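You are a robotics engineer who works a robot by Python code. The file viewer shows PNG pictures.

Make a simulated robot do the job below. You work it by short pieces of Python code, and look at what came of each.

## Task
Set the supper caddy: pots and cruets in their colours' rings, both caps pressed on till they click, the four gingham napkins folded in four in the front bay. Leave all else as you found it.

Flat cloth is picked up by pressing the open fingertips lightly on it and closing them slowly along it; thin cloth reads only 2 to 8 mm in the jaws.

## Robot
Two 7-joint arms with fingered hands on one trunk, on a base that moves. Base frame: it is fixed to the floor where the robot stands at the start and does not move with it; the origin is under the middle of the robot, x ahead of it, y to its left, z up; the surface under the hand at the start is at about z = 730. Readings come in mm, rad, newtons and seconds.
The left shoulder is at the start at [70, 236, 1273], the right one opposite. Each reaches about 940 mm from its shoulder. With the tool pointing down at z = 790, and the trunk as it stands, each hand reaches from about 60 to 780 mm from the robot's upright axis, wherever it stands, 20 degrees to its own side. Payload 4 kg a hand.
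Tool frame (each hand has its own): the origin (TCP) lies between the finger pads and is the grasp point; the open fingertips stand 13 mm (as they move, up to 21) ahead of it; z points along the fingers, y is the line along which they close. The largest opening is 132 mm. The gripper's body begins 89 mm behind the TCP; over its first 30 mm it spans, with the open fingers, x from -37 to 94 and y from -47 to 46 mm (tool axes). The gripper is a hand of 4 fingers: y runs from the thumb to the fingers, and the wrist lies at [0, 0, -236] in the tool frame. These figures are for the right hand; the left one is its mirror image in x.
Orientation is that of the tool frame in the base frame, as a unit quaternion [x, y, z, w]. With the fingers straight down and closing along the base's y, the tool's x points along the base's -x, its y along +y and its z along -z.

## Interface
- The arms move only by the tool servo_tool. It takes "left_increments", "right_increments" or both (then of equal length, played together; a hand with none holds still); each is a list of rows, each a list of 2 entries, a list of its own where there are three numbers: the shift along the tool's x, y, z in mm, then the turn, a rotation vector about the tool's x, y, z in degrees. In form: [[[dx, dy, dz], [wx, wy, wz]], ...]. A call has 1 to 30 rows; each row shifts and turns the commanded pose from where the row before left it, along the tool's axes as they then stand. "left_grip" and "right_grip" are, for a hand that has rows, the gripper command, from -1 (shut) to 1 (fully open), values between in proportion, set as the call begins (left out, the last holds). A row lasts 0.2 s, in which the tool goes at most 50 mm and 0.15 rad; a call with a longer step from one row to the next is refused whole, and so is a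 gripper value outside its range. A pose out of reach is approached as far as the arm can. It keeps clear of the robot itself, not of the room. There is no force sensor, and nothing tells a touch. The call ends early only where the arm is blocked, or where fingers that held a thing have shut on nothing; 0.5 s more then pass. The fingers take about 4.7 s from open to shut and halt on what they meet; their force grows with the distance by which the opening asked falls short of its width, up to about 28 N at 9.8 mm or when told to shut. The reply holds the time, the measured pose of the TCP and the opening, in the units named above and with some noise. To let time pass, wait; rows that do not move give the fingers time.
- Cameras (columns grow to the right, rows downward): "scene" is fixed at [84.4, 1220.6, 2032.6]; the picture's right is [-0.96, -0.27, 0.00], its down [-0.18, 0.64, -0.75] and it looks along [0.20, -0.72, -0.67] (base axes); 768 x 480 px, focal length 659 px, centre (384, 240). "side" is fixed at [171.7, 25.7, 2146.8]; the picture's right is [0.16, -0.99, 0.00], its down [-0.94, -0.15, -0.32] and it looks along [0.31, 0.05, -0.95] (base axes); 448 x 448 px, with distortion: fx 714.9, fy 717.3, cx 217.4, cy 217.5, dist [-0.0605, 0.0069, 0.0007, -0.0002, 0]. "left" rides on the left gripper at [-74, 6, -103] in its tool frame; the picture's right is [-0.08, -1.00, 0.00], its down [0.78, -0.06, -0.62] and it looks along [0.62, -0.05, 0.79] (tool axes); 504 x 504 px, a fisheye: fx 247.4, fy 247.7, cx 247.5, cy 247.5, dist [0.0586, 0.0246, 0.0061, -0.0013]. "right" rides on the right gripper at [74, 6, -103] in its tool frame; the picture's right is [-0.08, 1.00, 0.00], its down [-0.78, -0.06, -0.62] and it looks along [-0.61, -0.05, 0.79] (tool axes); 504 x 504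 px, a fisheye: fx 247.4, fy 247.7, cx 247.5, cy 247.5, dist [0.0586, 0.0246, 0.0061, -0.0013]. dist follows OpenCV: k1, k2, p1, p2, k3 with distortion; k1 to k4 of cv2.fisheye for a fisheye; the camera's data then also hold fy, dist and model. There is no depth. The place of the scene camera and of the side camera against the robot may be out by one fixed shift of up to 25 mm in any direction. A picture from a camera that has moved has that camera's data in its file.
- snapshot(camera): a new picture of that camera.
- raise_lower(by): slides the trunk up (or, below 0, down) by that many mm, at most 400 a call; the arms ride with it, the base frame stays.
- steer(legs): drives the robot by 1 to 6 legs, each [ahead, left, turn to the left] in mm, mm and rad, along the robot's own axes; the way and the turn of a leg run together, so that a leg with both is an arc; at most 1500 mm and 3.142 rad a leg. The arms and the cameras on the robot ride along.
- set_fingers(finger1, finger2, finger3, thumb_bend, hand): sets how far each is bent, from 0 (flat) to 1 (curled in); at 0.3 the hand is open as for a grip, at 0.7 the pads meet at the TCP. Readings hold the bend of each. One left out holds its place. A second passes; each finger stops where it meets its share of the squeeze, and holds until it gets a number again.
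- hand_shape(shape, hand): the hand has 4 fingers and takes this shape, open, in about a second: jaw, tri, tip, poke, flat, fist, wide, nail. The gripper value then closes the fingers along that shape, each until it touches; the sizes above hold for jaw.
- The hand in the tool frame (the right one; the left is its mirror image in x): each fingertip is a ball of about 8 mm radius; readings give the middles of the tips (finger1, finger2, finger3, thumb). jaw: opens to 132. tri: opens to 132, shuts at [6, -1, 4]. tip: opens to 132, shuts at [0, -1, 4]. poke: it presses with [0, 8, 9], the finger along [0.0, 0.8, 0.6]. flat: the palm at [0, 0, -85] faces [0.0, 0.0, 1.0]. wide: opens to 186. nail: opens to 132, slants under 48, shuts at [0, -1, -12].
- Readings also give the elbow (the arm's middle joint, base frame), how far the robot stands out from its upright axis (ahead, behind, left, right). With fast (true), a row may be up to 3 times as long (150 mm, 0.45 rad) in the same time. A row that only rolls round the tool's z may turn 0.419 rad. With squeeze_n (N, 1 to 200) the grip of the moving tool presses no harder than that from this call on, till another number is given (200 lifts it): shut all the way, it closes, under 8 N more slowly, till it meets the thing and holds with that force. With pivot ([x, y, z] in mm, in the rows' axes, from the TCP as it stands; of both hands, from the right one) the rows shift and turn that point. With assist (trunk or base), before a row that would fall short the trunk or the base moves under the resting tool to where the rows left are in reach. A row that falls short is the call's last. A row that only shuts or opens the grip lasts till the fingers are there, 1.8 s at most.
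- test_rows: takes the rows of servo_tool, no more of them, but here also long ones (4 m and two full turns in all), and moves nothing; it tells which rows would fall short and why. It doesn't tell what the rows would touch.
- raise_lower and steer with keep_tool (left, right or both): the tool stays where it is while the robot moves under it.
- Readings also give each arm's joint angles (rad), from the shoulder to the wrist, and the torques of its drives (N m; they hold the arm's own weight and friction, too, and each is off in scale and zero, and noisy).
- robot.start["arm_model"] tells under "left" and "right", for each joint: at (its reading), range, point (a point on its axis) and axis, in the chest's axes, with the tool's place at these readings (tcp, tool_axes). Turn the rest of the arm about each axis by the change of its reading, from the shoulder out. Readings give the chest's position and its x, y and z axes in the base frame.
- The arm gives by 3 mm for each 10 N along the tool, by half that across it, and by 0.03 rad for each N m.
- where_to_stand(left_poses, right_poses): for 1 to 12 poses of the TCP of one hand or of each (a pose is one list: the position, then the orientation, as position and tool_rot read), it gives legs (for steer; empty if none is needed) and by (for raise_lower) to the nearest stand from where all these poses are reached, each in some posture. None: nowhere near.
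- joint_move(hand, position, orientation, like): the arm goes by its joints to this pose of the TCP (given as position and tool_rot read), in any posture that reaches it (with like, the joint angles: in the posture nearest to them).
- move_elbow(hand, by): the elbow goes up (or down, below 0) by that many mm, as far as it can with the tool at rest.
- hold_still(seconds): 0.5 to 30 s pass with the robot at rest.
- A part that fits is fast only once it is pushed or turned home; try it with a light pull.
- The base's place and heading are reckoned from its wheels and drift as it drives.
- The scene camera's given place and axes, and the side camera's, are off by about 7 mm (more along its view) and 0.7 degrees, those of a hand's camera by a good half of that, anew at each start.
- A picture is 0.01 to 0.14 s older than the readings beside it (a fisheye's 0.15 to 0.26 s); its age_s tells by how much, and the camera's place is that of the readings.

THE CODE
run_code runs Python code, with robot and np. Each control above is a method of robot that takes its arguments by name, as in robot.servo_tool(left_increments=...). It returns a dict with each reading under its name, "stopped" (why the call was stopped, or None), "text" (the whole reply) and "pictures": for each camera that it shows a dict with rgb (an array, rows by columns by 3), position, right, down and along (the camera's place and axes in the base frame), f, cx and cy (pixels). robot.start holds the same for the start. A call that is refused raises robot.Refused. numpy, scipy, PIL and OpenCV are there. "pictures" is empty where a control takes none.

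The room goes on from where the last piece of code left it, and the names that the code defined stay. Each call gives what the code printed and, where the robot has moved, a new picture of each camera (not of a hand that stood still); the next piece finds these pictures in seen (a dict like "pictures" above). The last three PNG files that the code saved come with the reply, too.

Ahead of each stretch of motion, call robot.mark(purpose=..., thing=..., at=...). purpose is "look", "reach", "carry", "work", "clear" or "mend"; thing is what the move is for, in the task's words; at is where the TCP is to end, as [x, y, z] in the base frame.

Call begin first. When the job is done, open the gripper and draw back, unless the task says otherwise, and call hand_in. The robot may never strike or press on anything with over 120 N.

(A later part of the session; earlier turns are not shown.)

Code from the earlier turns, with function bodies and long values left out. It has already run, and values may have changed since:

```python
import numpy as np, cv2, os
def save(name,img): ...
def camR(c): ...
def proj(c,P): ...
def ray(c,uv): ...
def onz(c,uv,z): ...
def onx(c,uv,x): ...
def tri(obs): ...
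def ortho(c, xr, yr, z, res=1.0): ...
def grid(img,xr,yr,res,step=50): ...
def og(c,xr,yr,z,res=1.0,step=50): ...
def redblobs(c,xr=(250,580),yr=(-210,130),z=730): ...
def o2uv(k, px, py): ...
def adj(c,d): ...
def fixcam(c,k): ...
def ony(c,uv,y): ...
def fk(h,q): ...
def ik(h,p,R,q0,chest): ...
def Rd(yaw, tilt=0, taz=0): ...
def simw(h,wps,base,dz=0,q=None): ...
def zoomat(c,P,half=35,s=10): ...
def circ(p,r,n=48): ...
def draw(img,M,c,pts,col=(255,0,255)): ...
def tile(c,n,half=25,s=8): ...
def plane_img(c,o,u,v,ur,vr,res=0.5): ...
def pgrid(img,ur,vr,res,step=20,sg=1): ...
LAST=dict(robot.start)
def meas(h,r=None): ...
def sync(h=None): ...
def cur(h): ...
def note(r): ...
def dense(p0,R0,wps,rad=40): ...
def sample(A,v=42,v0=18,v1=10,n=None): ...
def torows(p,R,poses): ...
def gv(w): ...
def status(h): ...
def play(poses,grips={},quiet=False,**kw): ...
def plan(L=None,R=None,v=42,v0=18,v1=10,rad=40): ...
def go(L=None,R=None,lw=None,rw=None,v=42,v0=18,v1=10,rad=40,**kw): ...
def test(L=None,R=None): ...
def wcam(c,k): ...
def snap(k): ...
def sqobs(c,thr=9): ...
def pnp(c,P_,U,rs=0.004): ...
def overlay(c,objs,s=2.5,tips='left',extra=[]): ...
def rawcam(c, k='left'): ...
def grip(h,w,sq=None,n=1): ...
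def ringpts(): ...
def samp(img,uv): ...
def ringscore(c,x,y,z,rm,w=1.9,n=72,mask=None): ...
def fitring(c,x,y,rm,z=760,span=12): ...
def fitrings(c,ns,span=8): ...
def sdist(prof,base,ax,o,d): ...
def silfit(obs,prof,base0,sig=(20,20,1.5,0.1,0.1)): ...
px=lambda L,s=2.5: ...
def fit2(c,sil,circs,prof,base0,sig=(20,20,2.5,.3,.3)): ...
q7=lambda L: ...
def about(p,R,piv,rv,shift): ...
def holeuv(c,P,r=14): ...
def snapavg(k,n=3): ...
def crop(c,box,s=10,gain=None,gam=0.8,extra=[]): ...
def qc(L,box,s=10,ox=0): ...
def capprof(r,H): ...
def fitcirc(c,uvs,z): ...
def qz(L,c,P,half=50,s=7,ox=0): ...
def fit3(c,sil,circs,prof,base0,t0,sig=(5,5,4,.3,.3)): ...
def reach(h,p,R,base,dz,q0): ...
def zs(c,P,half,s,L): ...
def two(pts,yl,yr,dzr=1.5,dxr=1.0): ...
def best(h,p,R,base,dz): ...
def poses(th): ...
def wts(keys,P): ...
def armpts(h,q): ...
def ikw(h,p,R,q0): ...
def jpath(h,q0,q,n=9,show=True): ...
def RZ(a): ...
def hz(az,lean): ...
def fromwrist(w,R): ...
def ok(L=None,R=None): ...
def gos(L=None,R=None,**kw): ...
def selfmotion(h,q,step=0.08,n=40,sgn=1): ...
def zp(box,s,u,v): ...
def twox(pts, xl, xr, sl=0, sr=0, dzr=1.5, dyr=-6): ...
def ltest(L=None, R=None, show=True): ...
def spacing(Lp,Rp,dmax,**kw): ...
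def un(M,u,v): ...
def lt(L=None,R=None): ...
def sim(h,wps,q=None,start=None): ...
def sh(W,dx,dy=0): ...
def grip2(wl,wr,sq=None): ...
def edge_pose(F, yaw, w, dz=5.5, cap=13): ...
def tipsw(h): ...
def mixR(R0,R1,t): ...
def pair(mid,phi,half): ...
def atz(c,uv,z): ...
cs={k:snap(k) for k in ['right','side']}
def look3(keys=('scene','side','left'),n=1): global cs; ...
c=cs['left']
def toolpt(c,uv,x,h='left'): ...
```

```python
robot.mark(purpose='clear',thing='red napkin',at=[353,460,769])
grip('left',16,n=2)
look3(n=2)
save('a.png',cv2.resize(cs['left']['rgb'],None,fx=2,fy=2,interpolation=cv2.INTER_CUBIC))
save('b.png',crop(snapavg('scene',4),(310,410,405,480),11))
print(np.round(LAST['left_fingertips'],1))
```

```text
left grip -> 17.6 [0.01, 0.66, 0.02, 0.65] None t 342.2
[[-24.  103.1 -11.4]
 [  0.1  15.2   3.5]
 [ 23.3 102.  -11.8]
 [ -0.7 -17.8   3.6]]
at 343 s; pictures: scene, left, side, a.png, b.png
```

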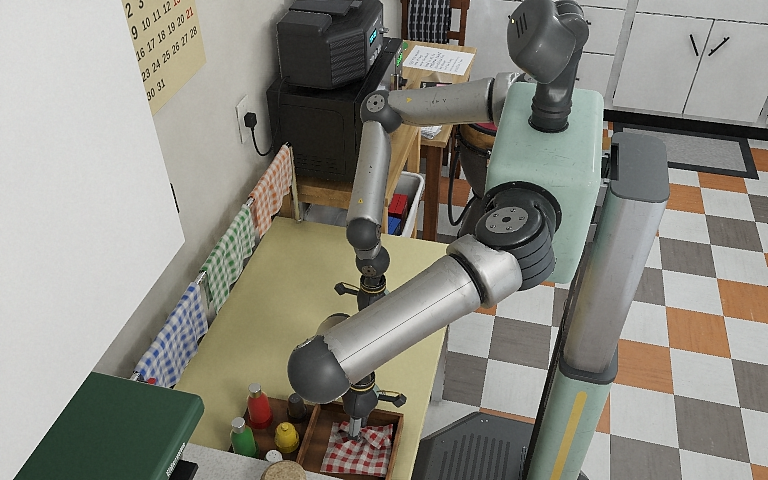

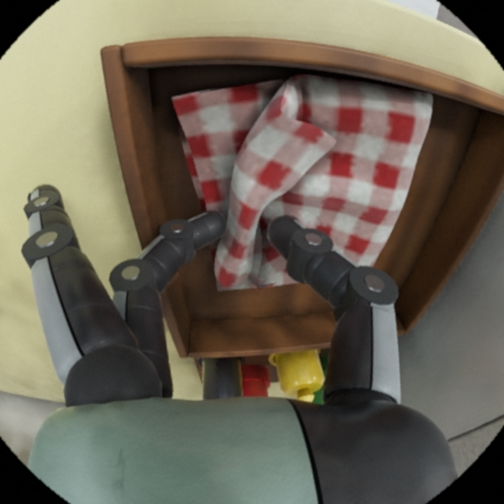

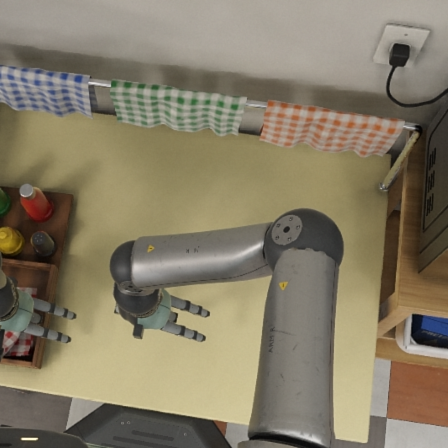

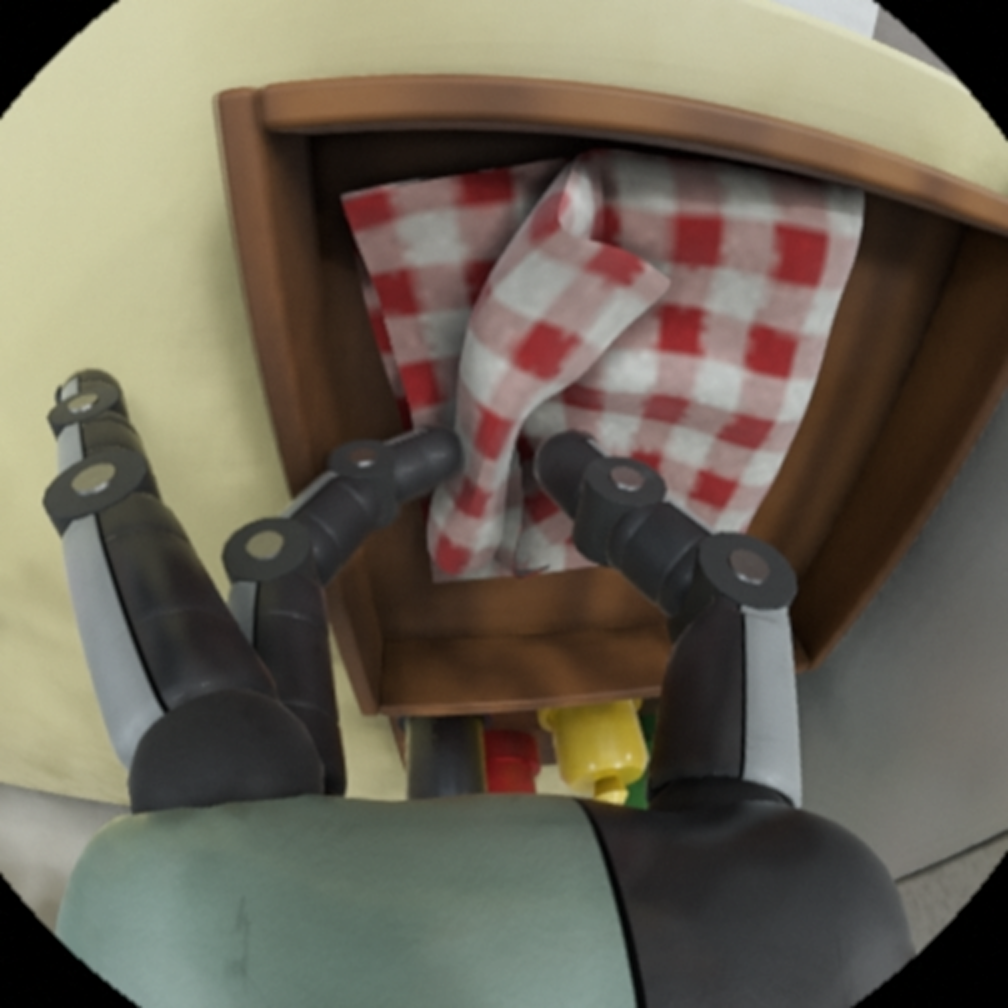

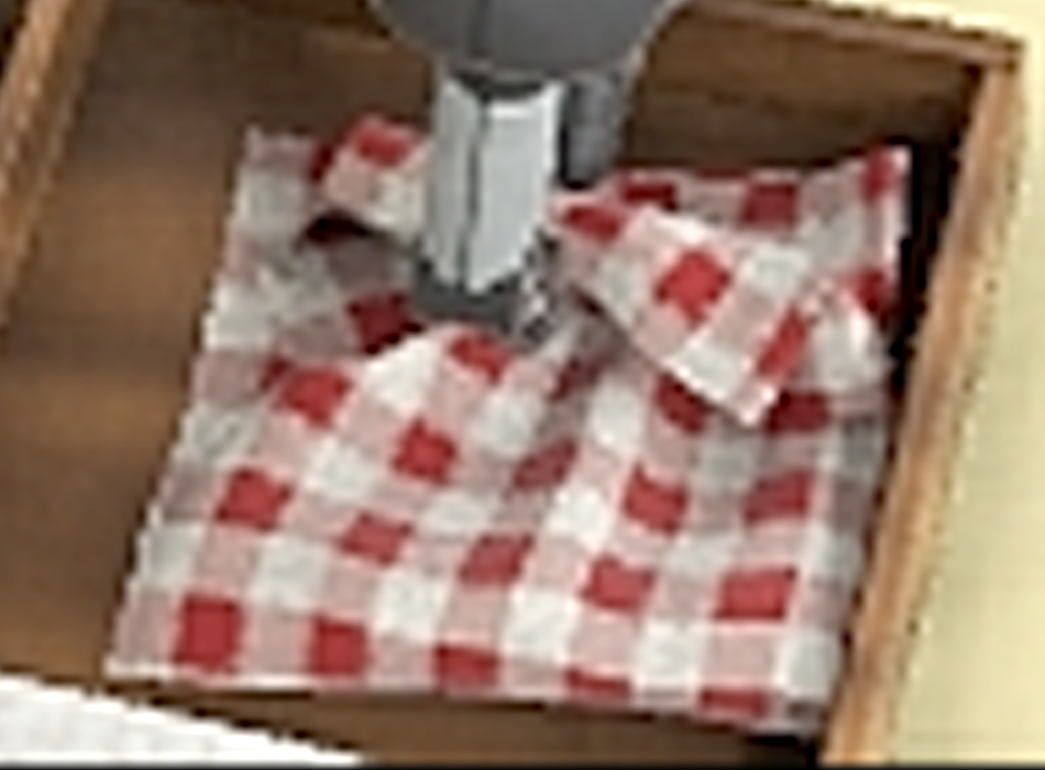

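```python
look3(n=4)
save('a.png',np.hstack([og(cs['left'],(250,480),(380,640),777,0.4,20),og(cs['side'],(250,480),(380,640),777,0.4,20)]))
save('b.png',crop(cs['scene'],(215,370,410,480),6))
box=(150,60,380,310)
save('c.png',crop(cs['left'],box,4.5))
```

```text
at 343 s; pictures: a.png, b.png, c.png
```

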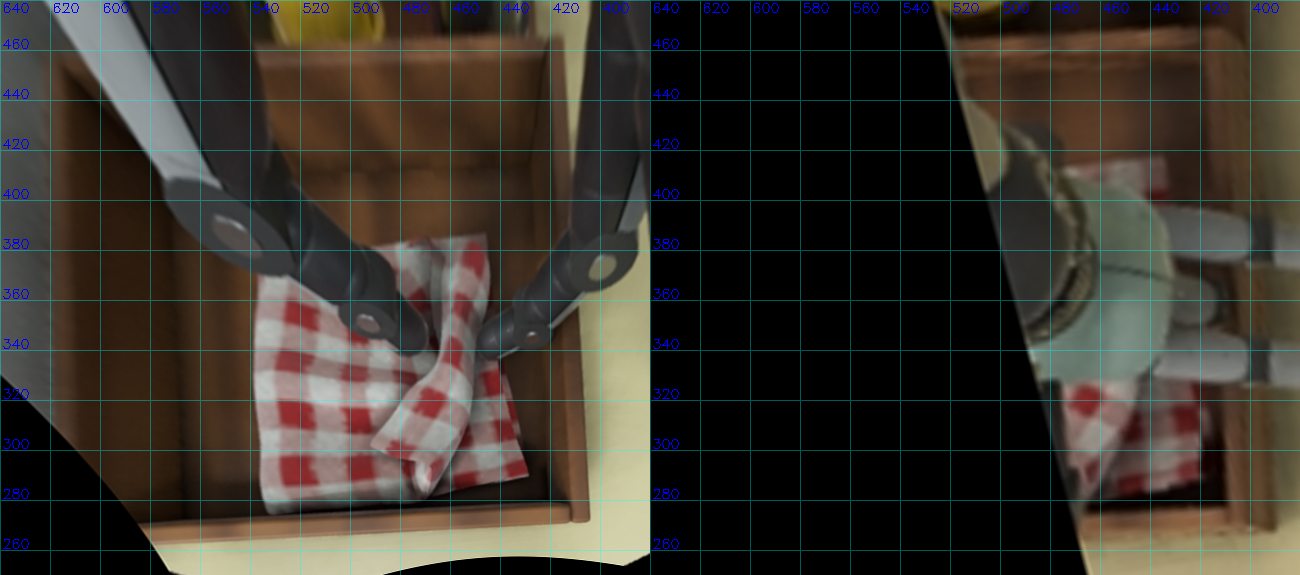

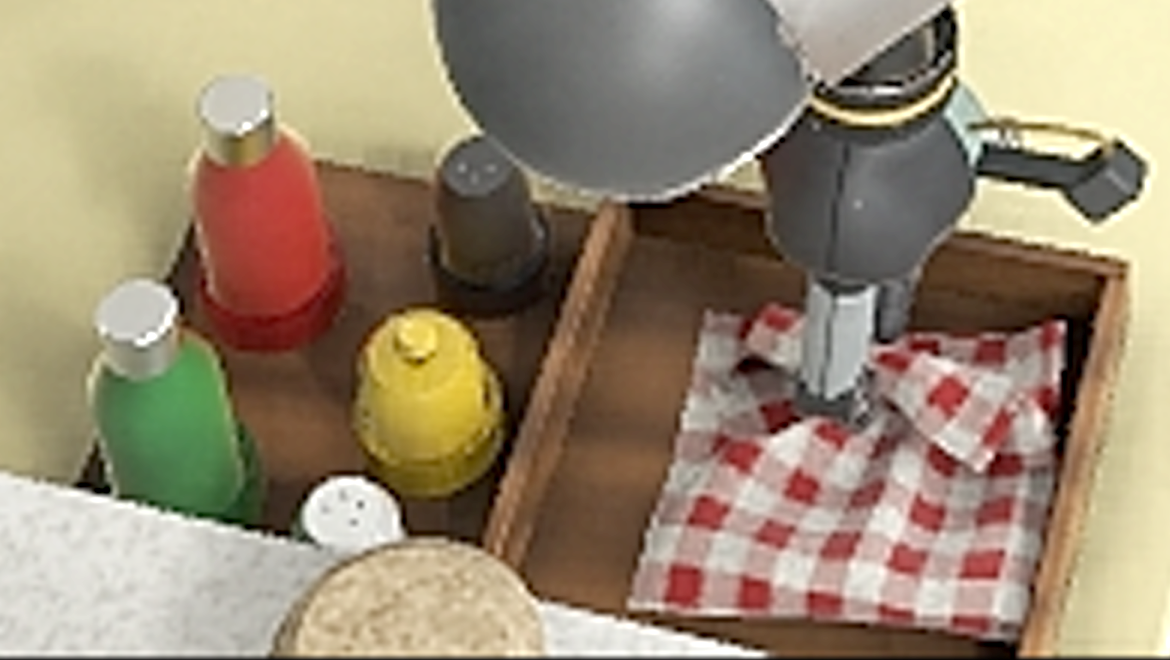

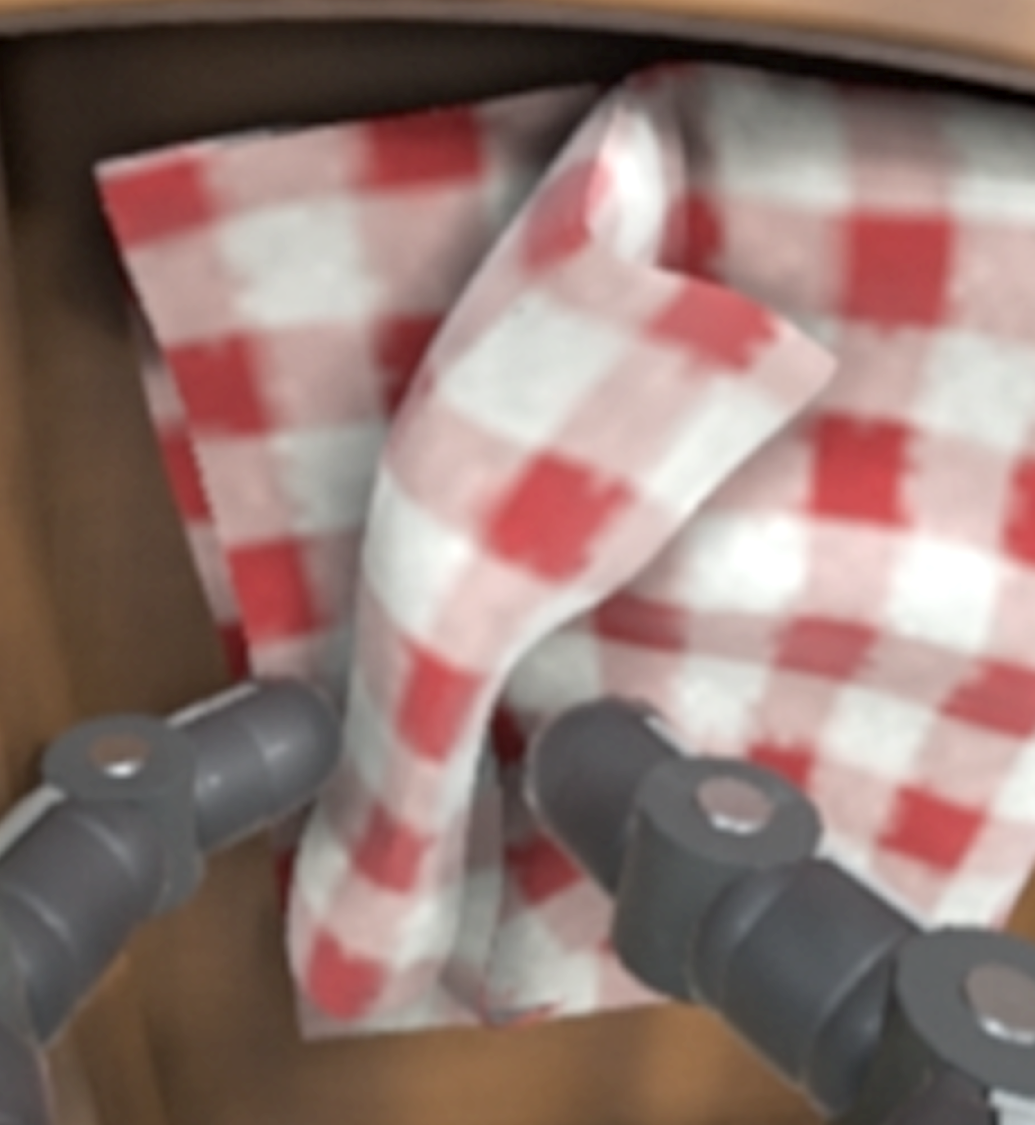

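```python
p,R=meas('left'); t=np.array(LAST['left_fingertips'])[3]; T0=p+R@t; print(T0)
def thumb_pose(T,R,w): return (np.array(T,float)-R@np.array([0,-(9.5+w*0.5),4.5]),R)
R1=Rd(180,26,270)
W1=[thumb_pose(T0+[0,1,0],mixR(R,R1,k/4),17) for k in (1,2,3,4)]
W2=[thumb_pose((346,474,766),R1,45),thumb_pose((320,441,768),R1,45)]
print(ltest(L=W1+W2))
q=sim('left',W1+W2)
```

```text
[352.9 481.9 766.5]
every row is in reach
True
[353, 465, 772] err 0 [1.24, 0.94, -2.17, 1.97, -0.77, -0.46, 0.89] elb [305, 697, 1263] wr [381, 500, 1077]
[353, 466, 774] err 0 [1.23, 1.04, -2.17, 1.97, -0.63, -0.34, 0.72] elb [276, 720, 1271] wr [370, 540, 1076]
[353, 467, 776] err 0 [1.21, 1.12, -2.17, 1.93, -0.52, -0.18, 0.6] elb [252, 735, 1276] wr [361, 575, 1071]
[353, 469, 778] err 0 [1.18, 1.18, -2.17, 1.87, -0.43, 0.0, 0.51] elb [235, 744, 1278] wr [353, 606, 1061]
[346, 447, 784] err 0 [1.18, 1.16, -2.16, 1.93, -0.43, -0.05, 0.54] elb [239, 741, 1275] wr [348, 588, 1065]
[320, 414, 786] err 0 [1.14, 1.14, -2.17, 2.01, -0.4, -0.17, 0.57] elb [243, 737, 1267] wr [327, 562, 1063]
at 343 s; pictures: scene, side
```

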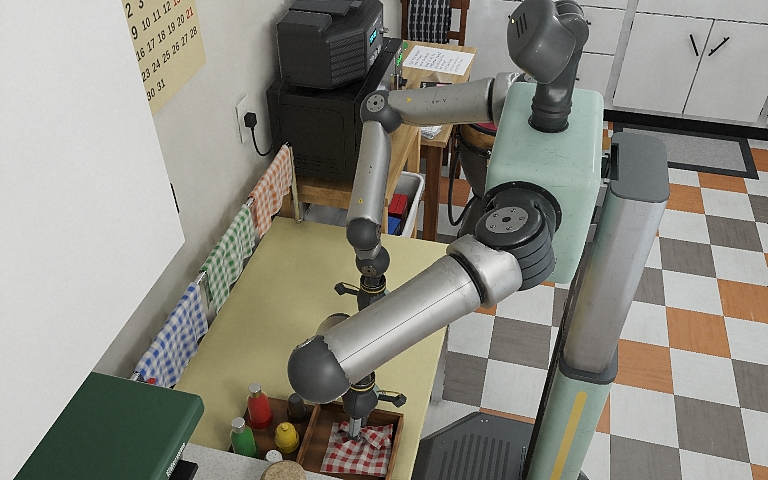

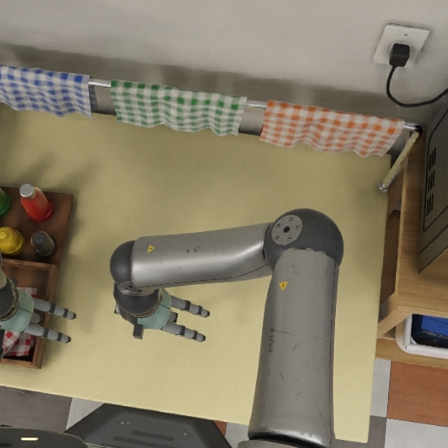

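```python
R1=Rd(180,22,270)
W1=[thumb_pose(T0+[0,0,1],mixR(R,R1,k/2),17) for k in (1,2)]
robot.mark(purpose='work',thing='red napkin',at=[322,414,786])
gos(L=W1,v=36,v0=22,v1=16)
tipsw('left')
W2=[thumb_pose((349,478,767),R1,50)]
pp=plan(W2,None,v=4,v0=4,v1=4); print(len(pp['left']))
play(pp,{'left':gv(50)})
tipsw('left')
look3(n=2)
save('a.png',cv2.resize(cs['left']['rgb'],None,fx=2,fy=2,interpolation=cv2.INTER_CUBIC))
save('b.png',crop(snapavg('scene',4),(310,410,405,480),11))
```

```text
left at [353.5 466.9 777.9] off cmd [ 0.6  0.  -0.5] ang 0.2 w 16.4 bend [0.01, 0.65, 0.01, 0.65] q [1.2, 1.15, -2.17, 1.92, -0.47, -0.11, 0.56] elb [242.0, 749.0, 1277.0] t 344.5
tool [-0.6 16.9  5. ] [ -0.7 -17.8   3.6] world F [352.8 449.4 779.6] T [352.9 482.1 767.9]
6
left at [349.1 447.5 783.1] off cmd [ 0.1 -0.2 -1. ] ang 0.2 w 49.2 bend [0.01, 0.55, 0.01, 0.55] q [1.2, 1.13, -2.16, 1.96, -0.48, -0.16, 0.59] elb [247.0, 746.0, 1274.0] t 346.0
tool [ 0.  32.7  4.7] [ -0.2 -34.    3.6] world F [349.  415.4 790.9] T [349.  477.7 767.1]
at 346 s; pictures: scene, left, side, a.png, b.png
```

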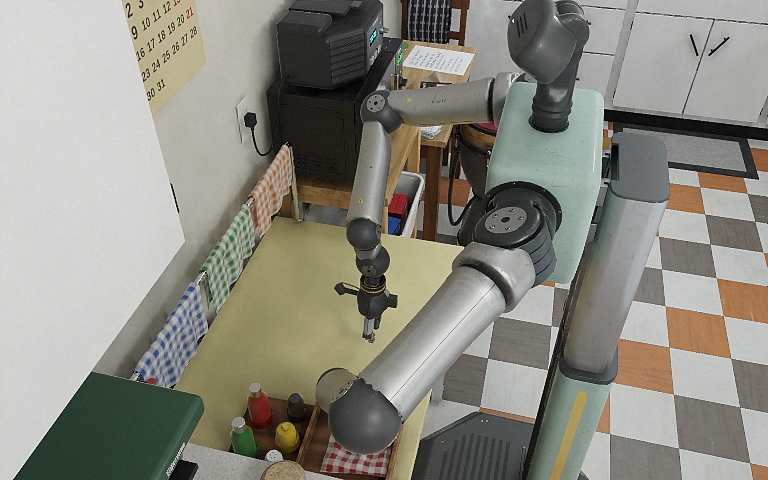

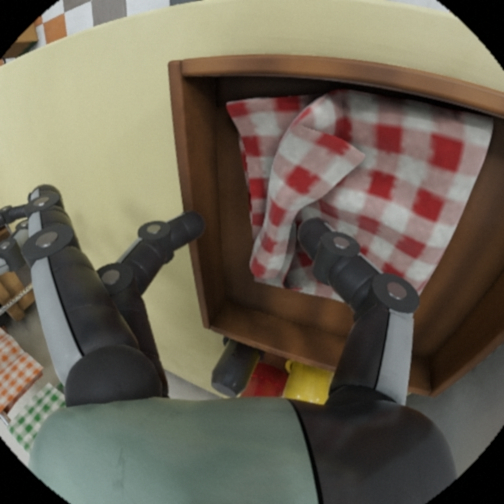

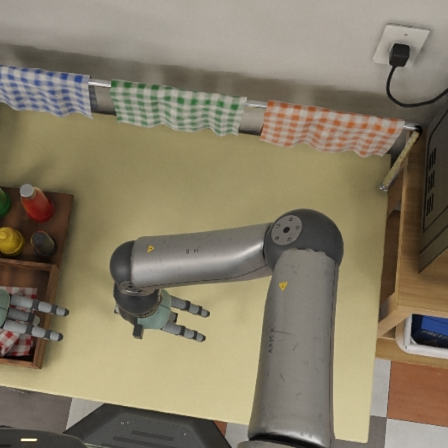

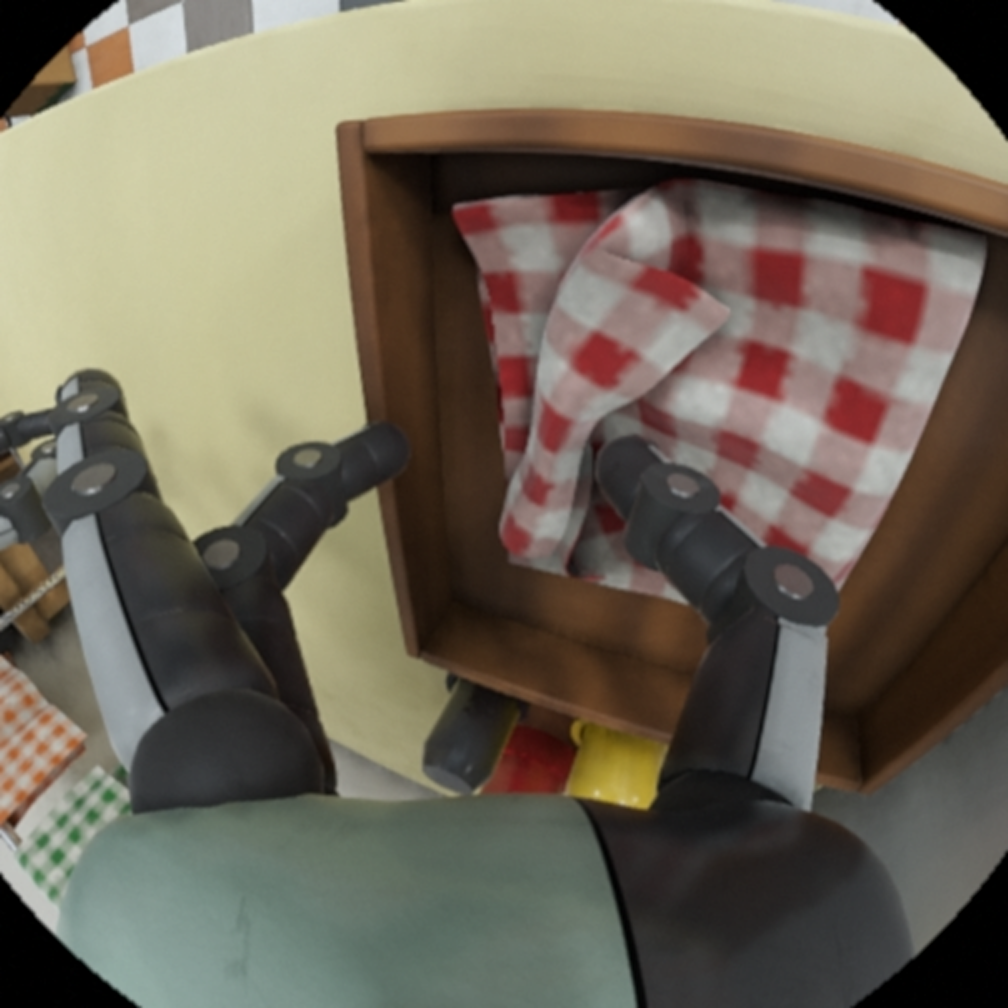

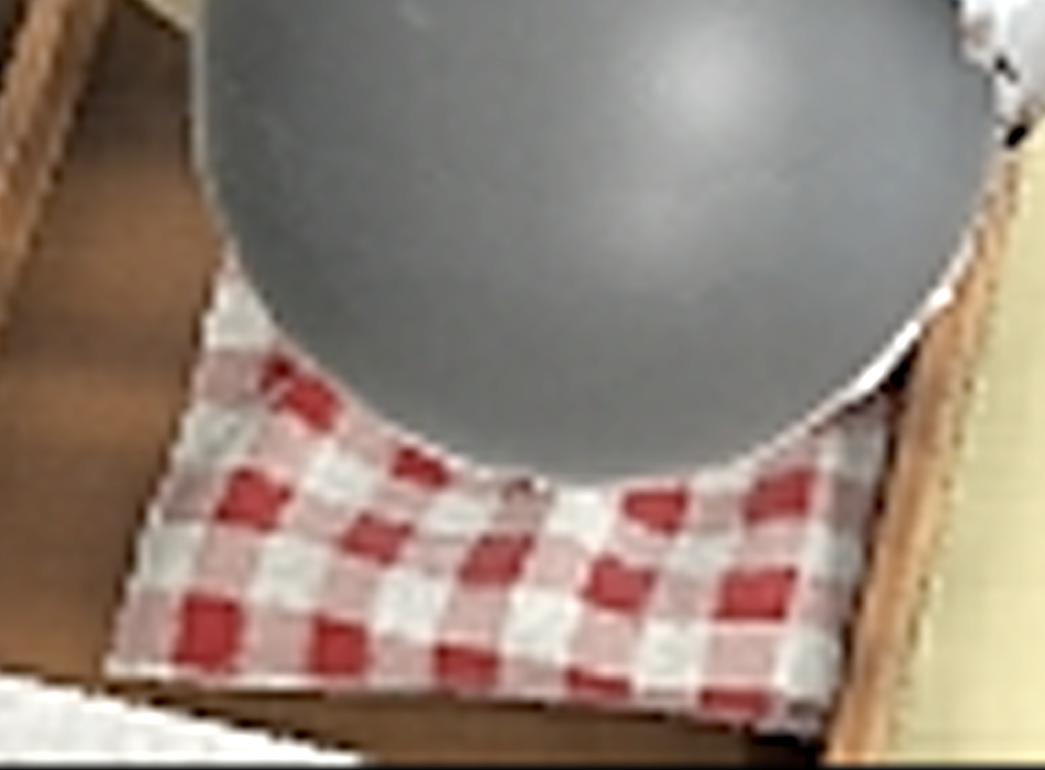

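```python
robot.mark(purpose='work',thing='red napkin',at=[322,410,785])
gos(L=[thumb_pose((334,469,765),R1,50),thumb_pose((320,440,767),R1,50)],v=8,v0=6,v1=6,rad=10)
tipsw('left')
look3(n=2)
save('a.png',cv2.resize(cs['left']['rgb'],None,fx=2,fy=2,interpolation=cv2.INTER_CUBIC))
```

```text
left at [320.6 409.6 783.6] off cmd [ 0.6 -0.1 -0.5] ang 0.2 w 49.2 bend [0.01, 0.55, 0.01, 0.55] q [1.14, 1.09, -2.15, 2.05, -0.45, -0.28, 0.64] elb [253.0, 738.0, 1260.0] t 347.8
tool [ 0.  32.7  4.7] [  0.6 -33.8   4.2] world F [320.5 377.5 791.4] T [321.3 439.4 767.1]
at 348 s; pictures: scene, left, side, a.png
```

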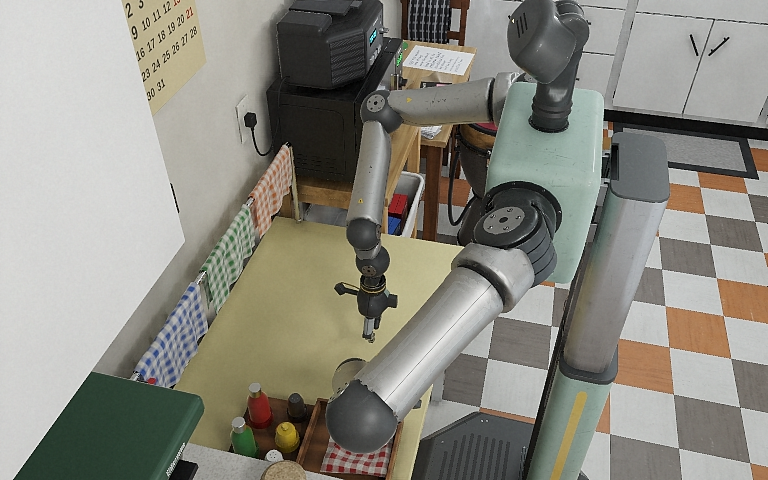

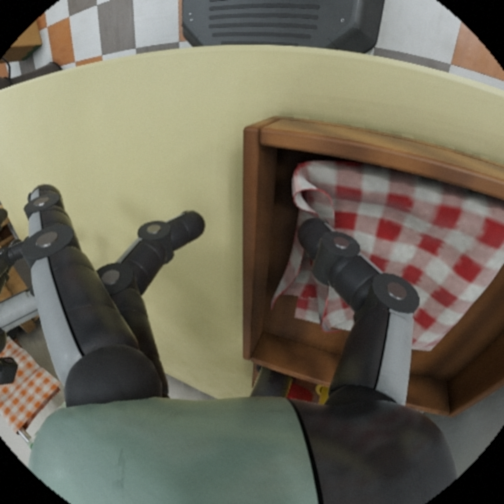

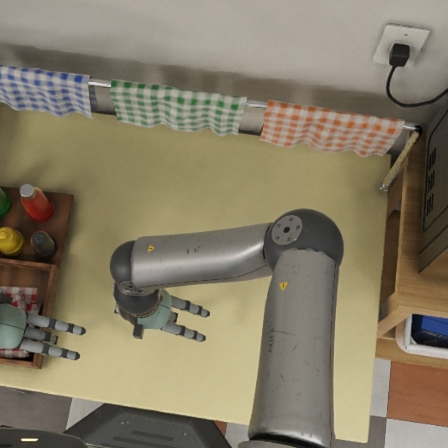

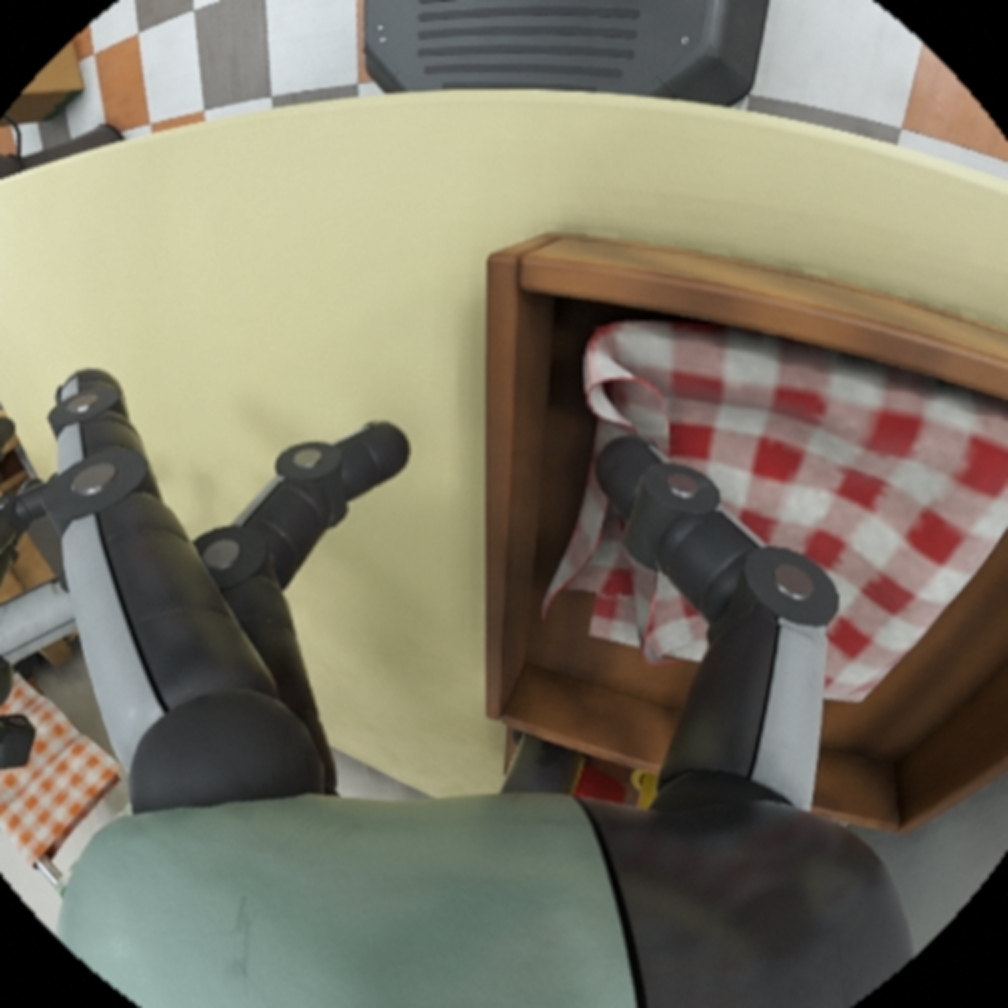

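```python
look3(n=4)
save('a.png',np.hstack([og(cs['left'],(250,480),(380,640),752,0.4,20),og(cs['side'],(250,480),(380,640),752,0.4,20)]))
save('c.png',crop(cs['left'],(240,130,440,360),4.5))
save('b.png',crop(cs['scene'],(290,390,420,480),8))
```

```text
at 348 s; pictures: a.png, c.png, b.png
```

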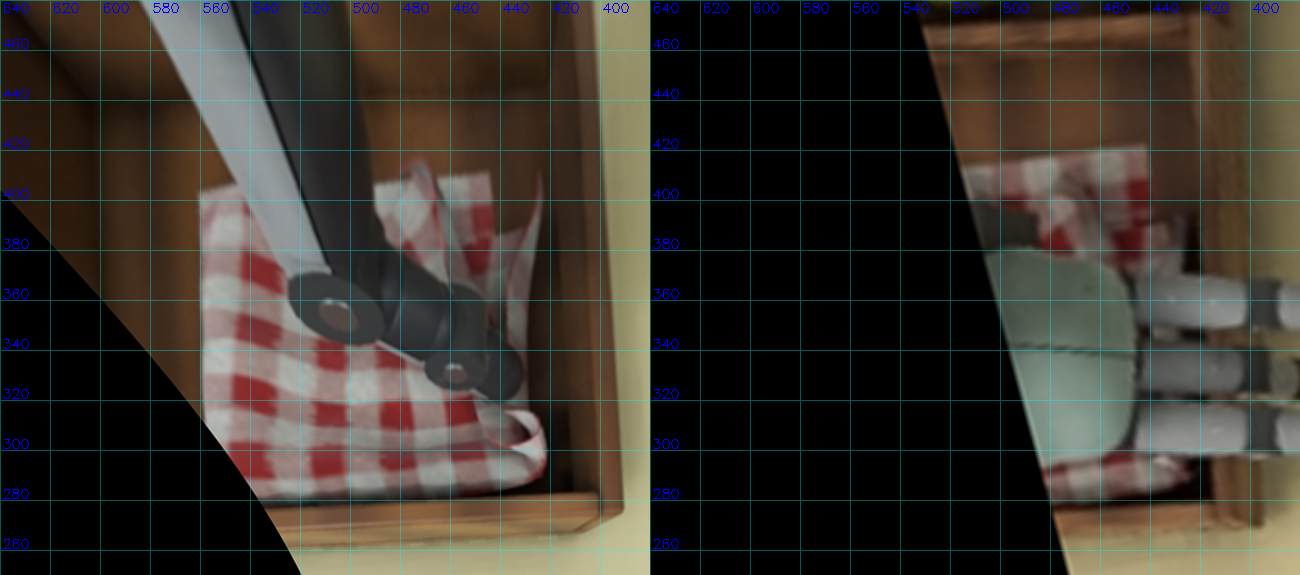

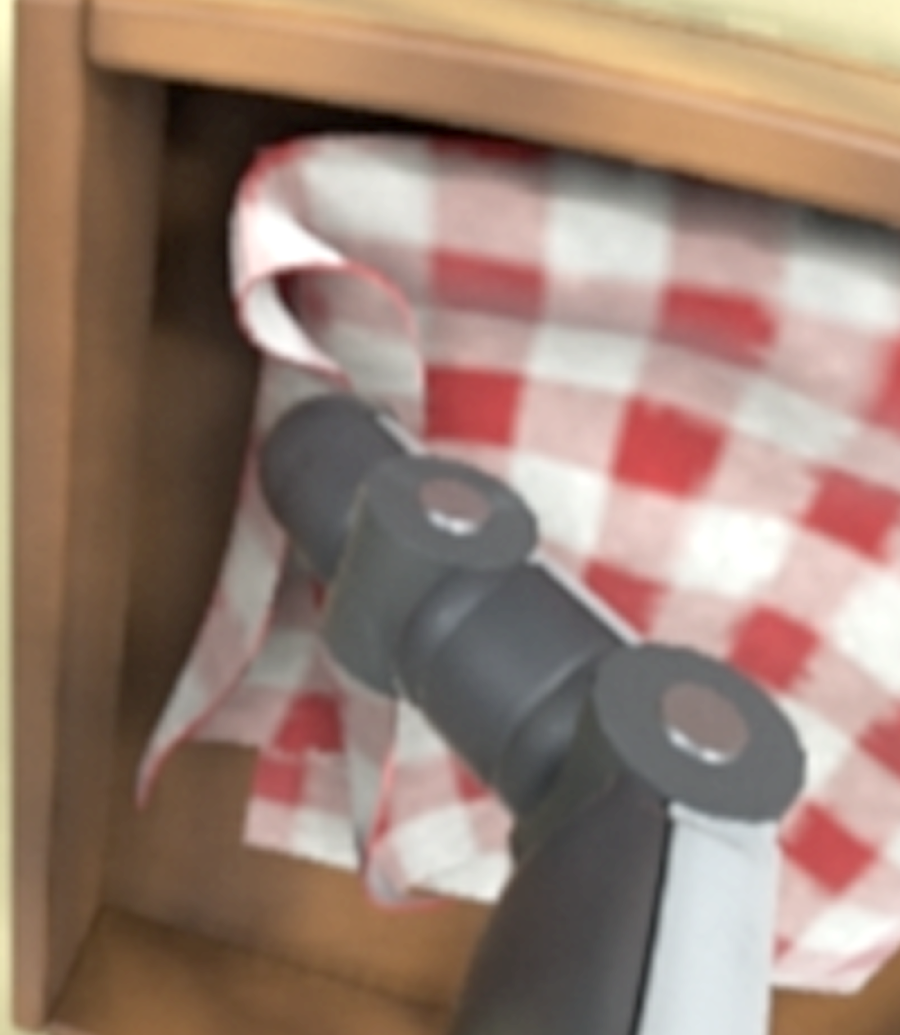

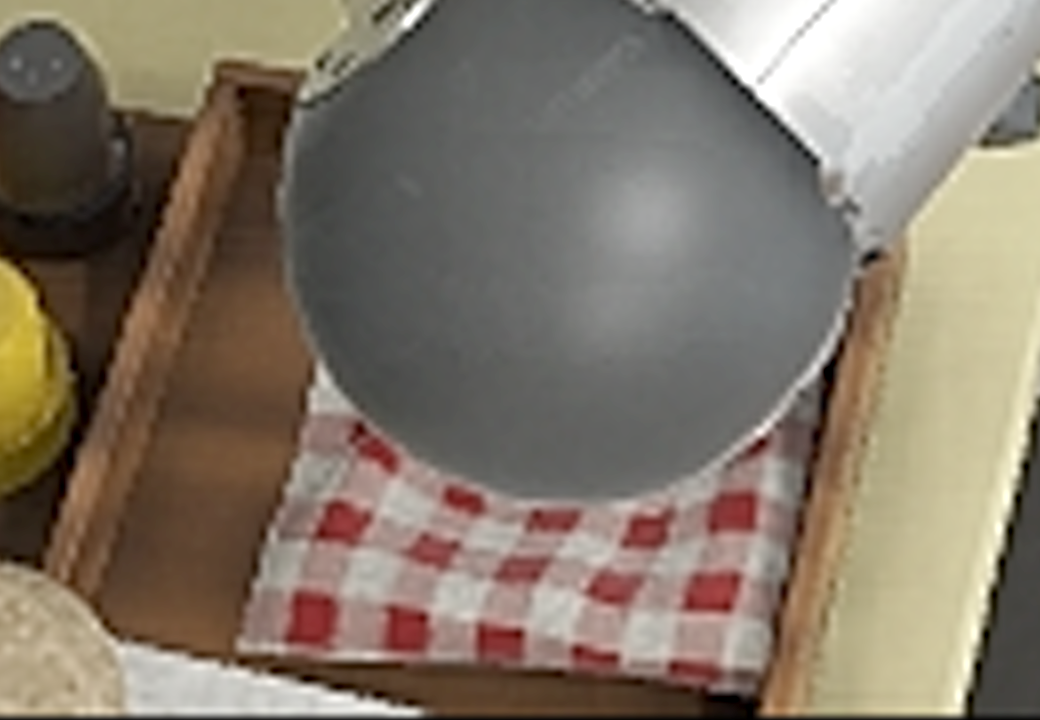

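```python
robot.mark(purpose='clear',thing='red napkin',at=[330,400,850])
R2=Rd(180,10,270)
gos(L=[thumb_pose((303,433,768),R1,50),thumb_pose((303,428,790),R1,50),((335,405,850),R2)],v=16,v0=6,v1=10,rad=8)
look3(n=3)
save('a.png',np.hstack([og(cs['left'],(250,480),(380,640),752,0.4,20),og(cs['side'],(250,480),(380,640),752,0.4,20)]))
save('c.png',crop(cs['left'],(240,80,460,330),4.5))
save('b.png',crop(cs['scene'],(290,390,420,480),8))
```

```text
left at [335.6 404.9 850.2] off cmd [ 0.6 -0.1  0.2] ang 0.3 w 49.2 bend [0.01, 0.55, 0.01, 0.55] q [1.34, 0.99, -2.1, 2.23, -0.86, -0.45, 1.05] elb [297.0, 718.0, 1289.0] t 349.9
at 350 s; pictures: scene, left, side, a.png, c.png, b.png
```

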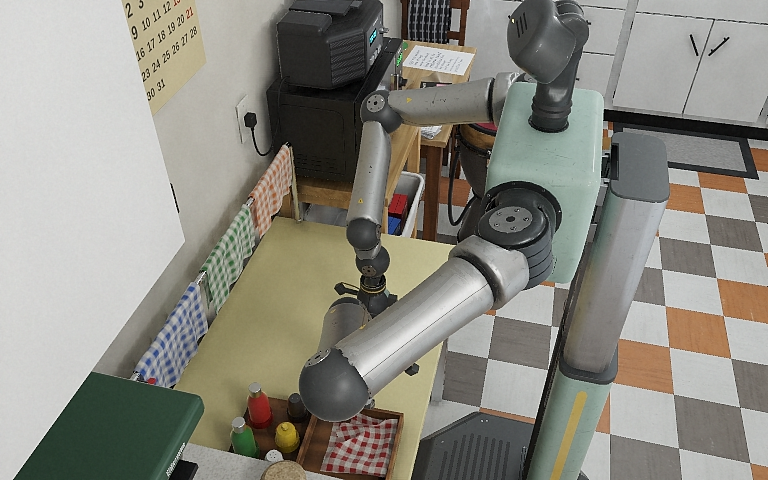

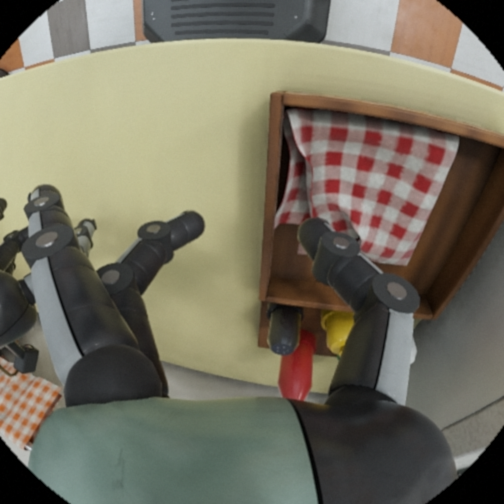

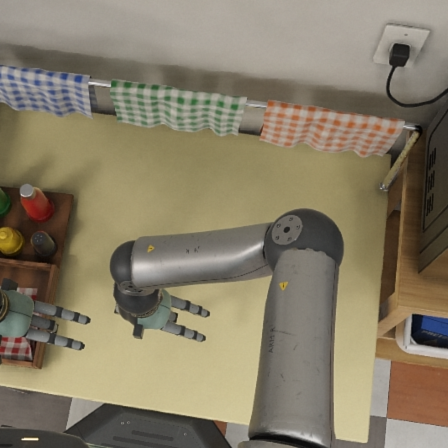

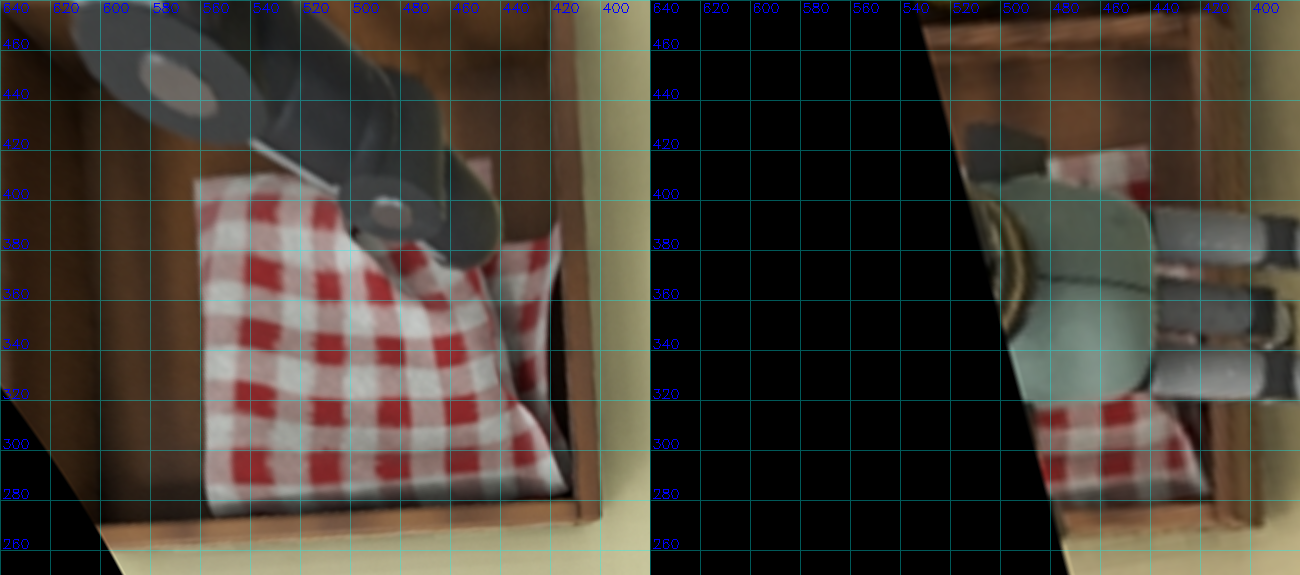

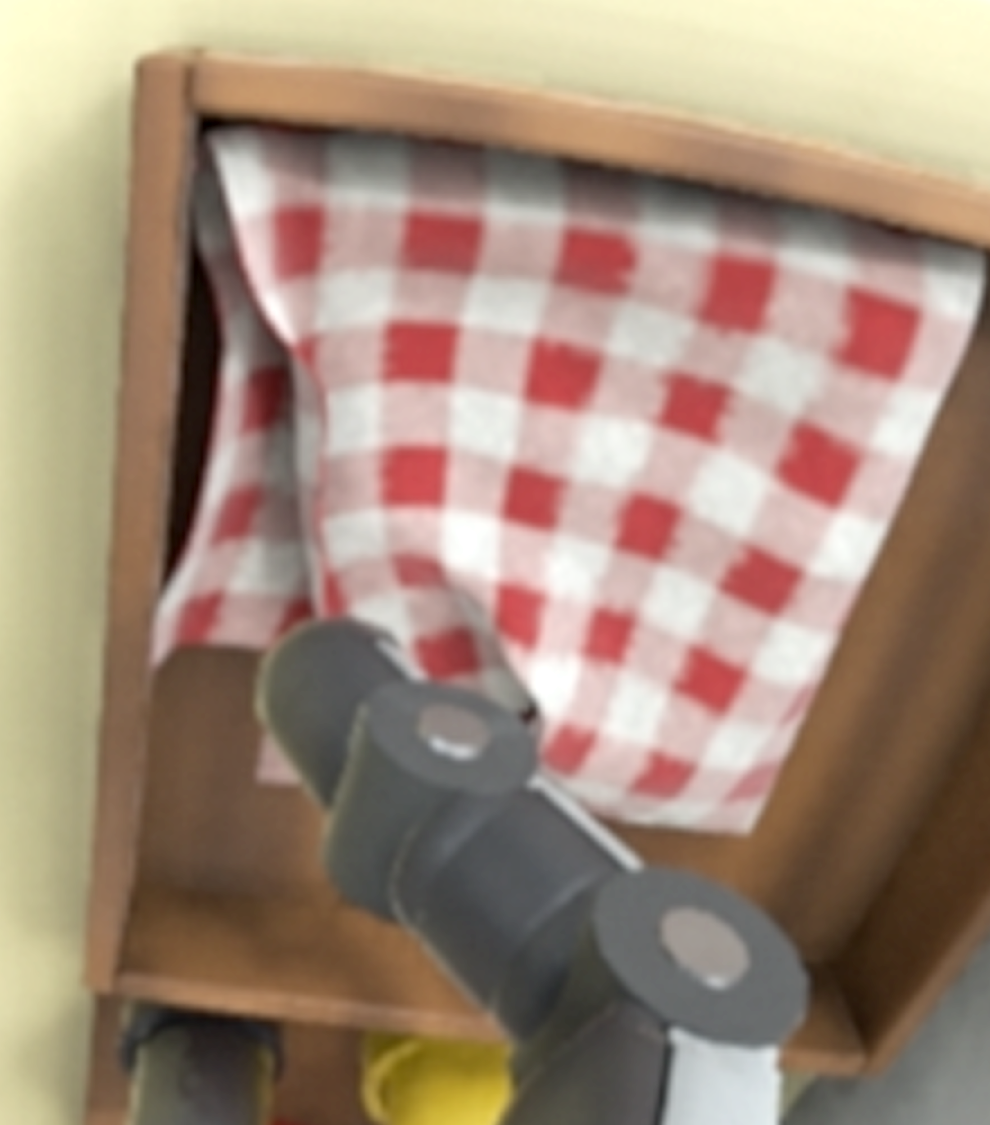

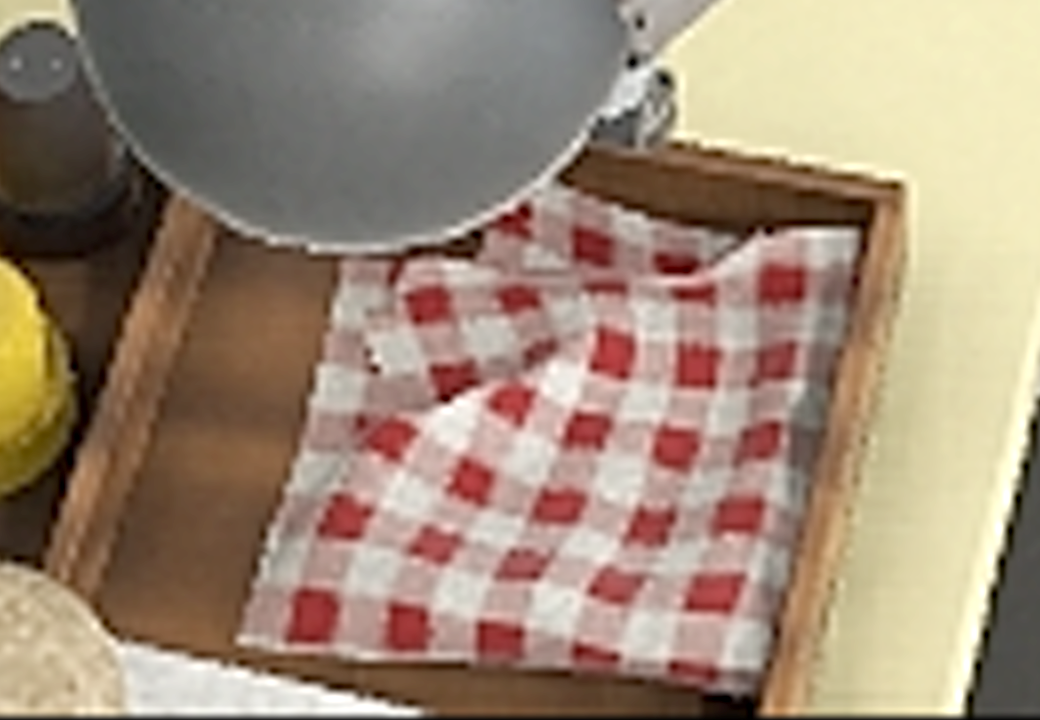

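```python
look3(keys=('scene','left','right'),n=5)
box=(320,405,385,465)
save('b.png',crop(cs['scene'],box,16))
save('c.png',crop(cs['left'],(260,170,420,290),7))
save('a.png',crop(cs['right'],(0,150,200,400),4))
```

```text
at 350 s; pictures: b.png, c.png, a.png
```

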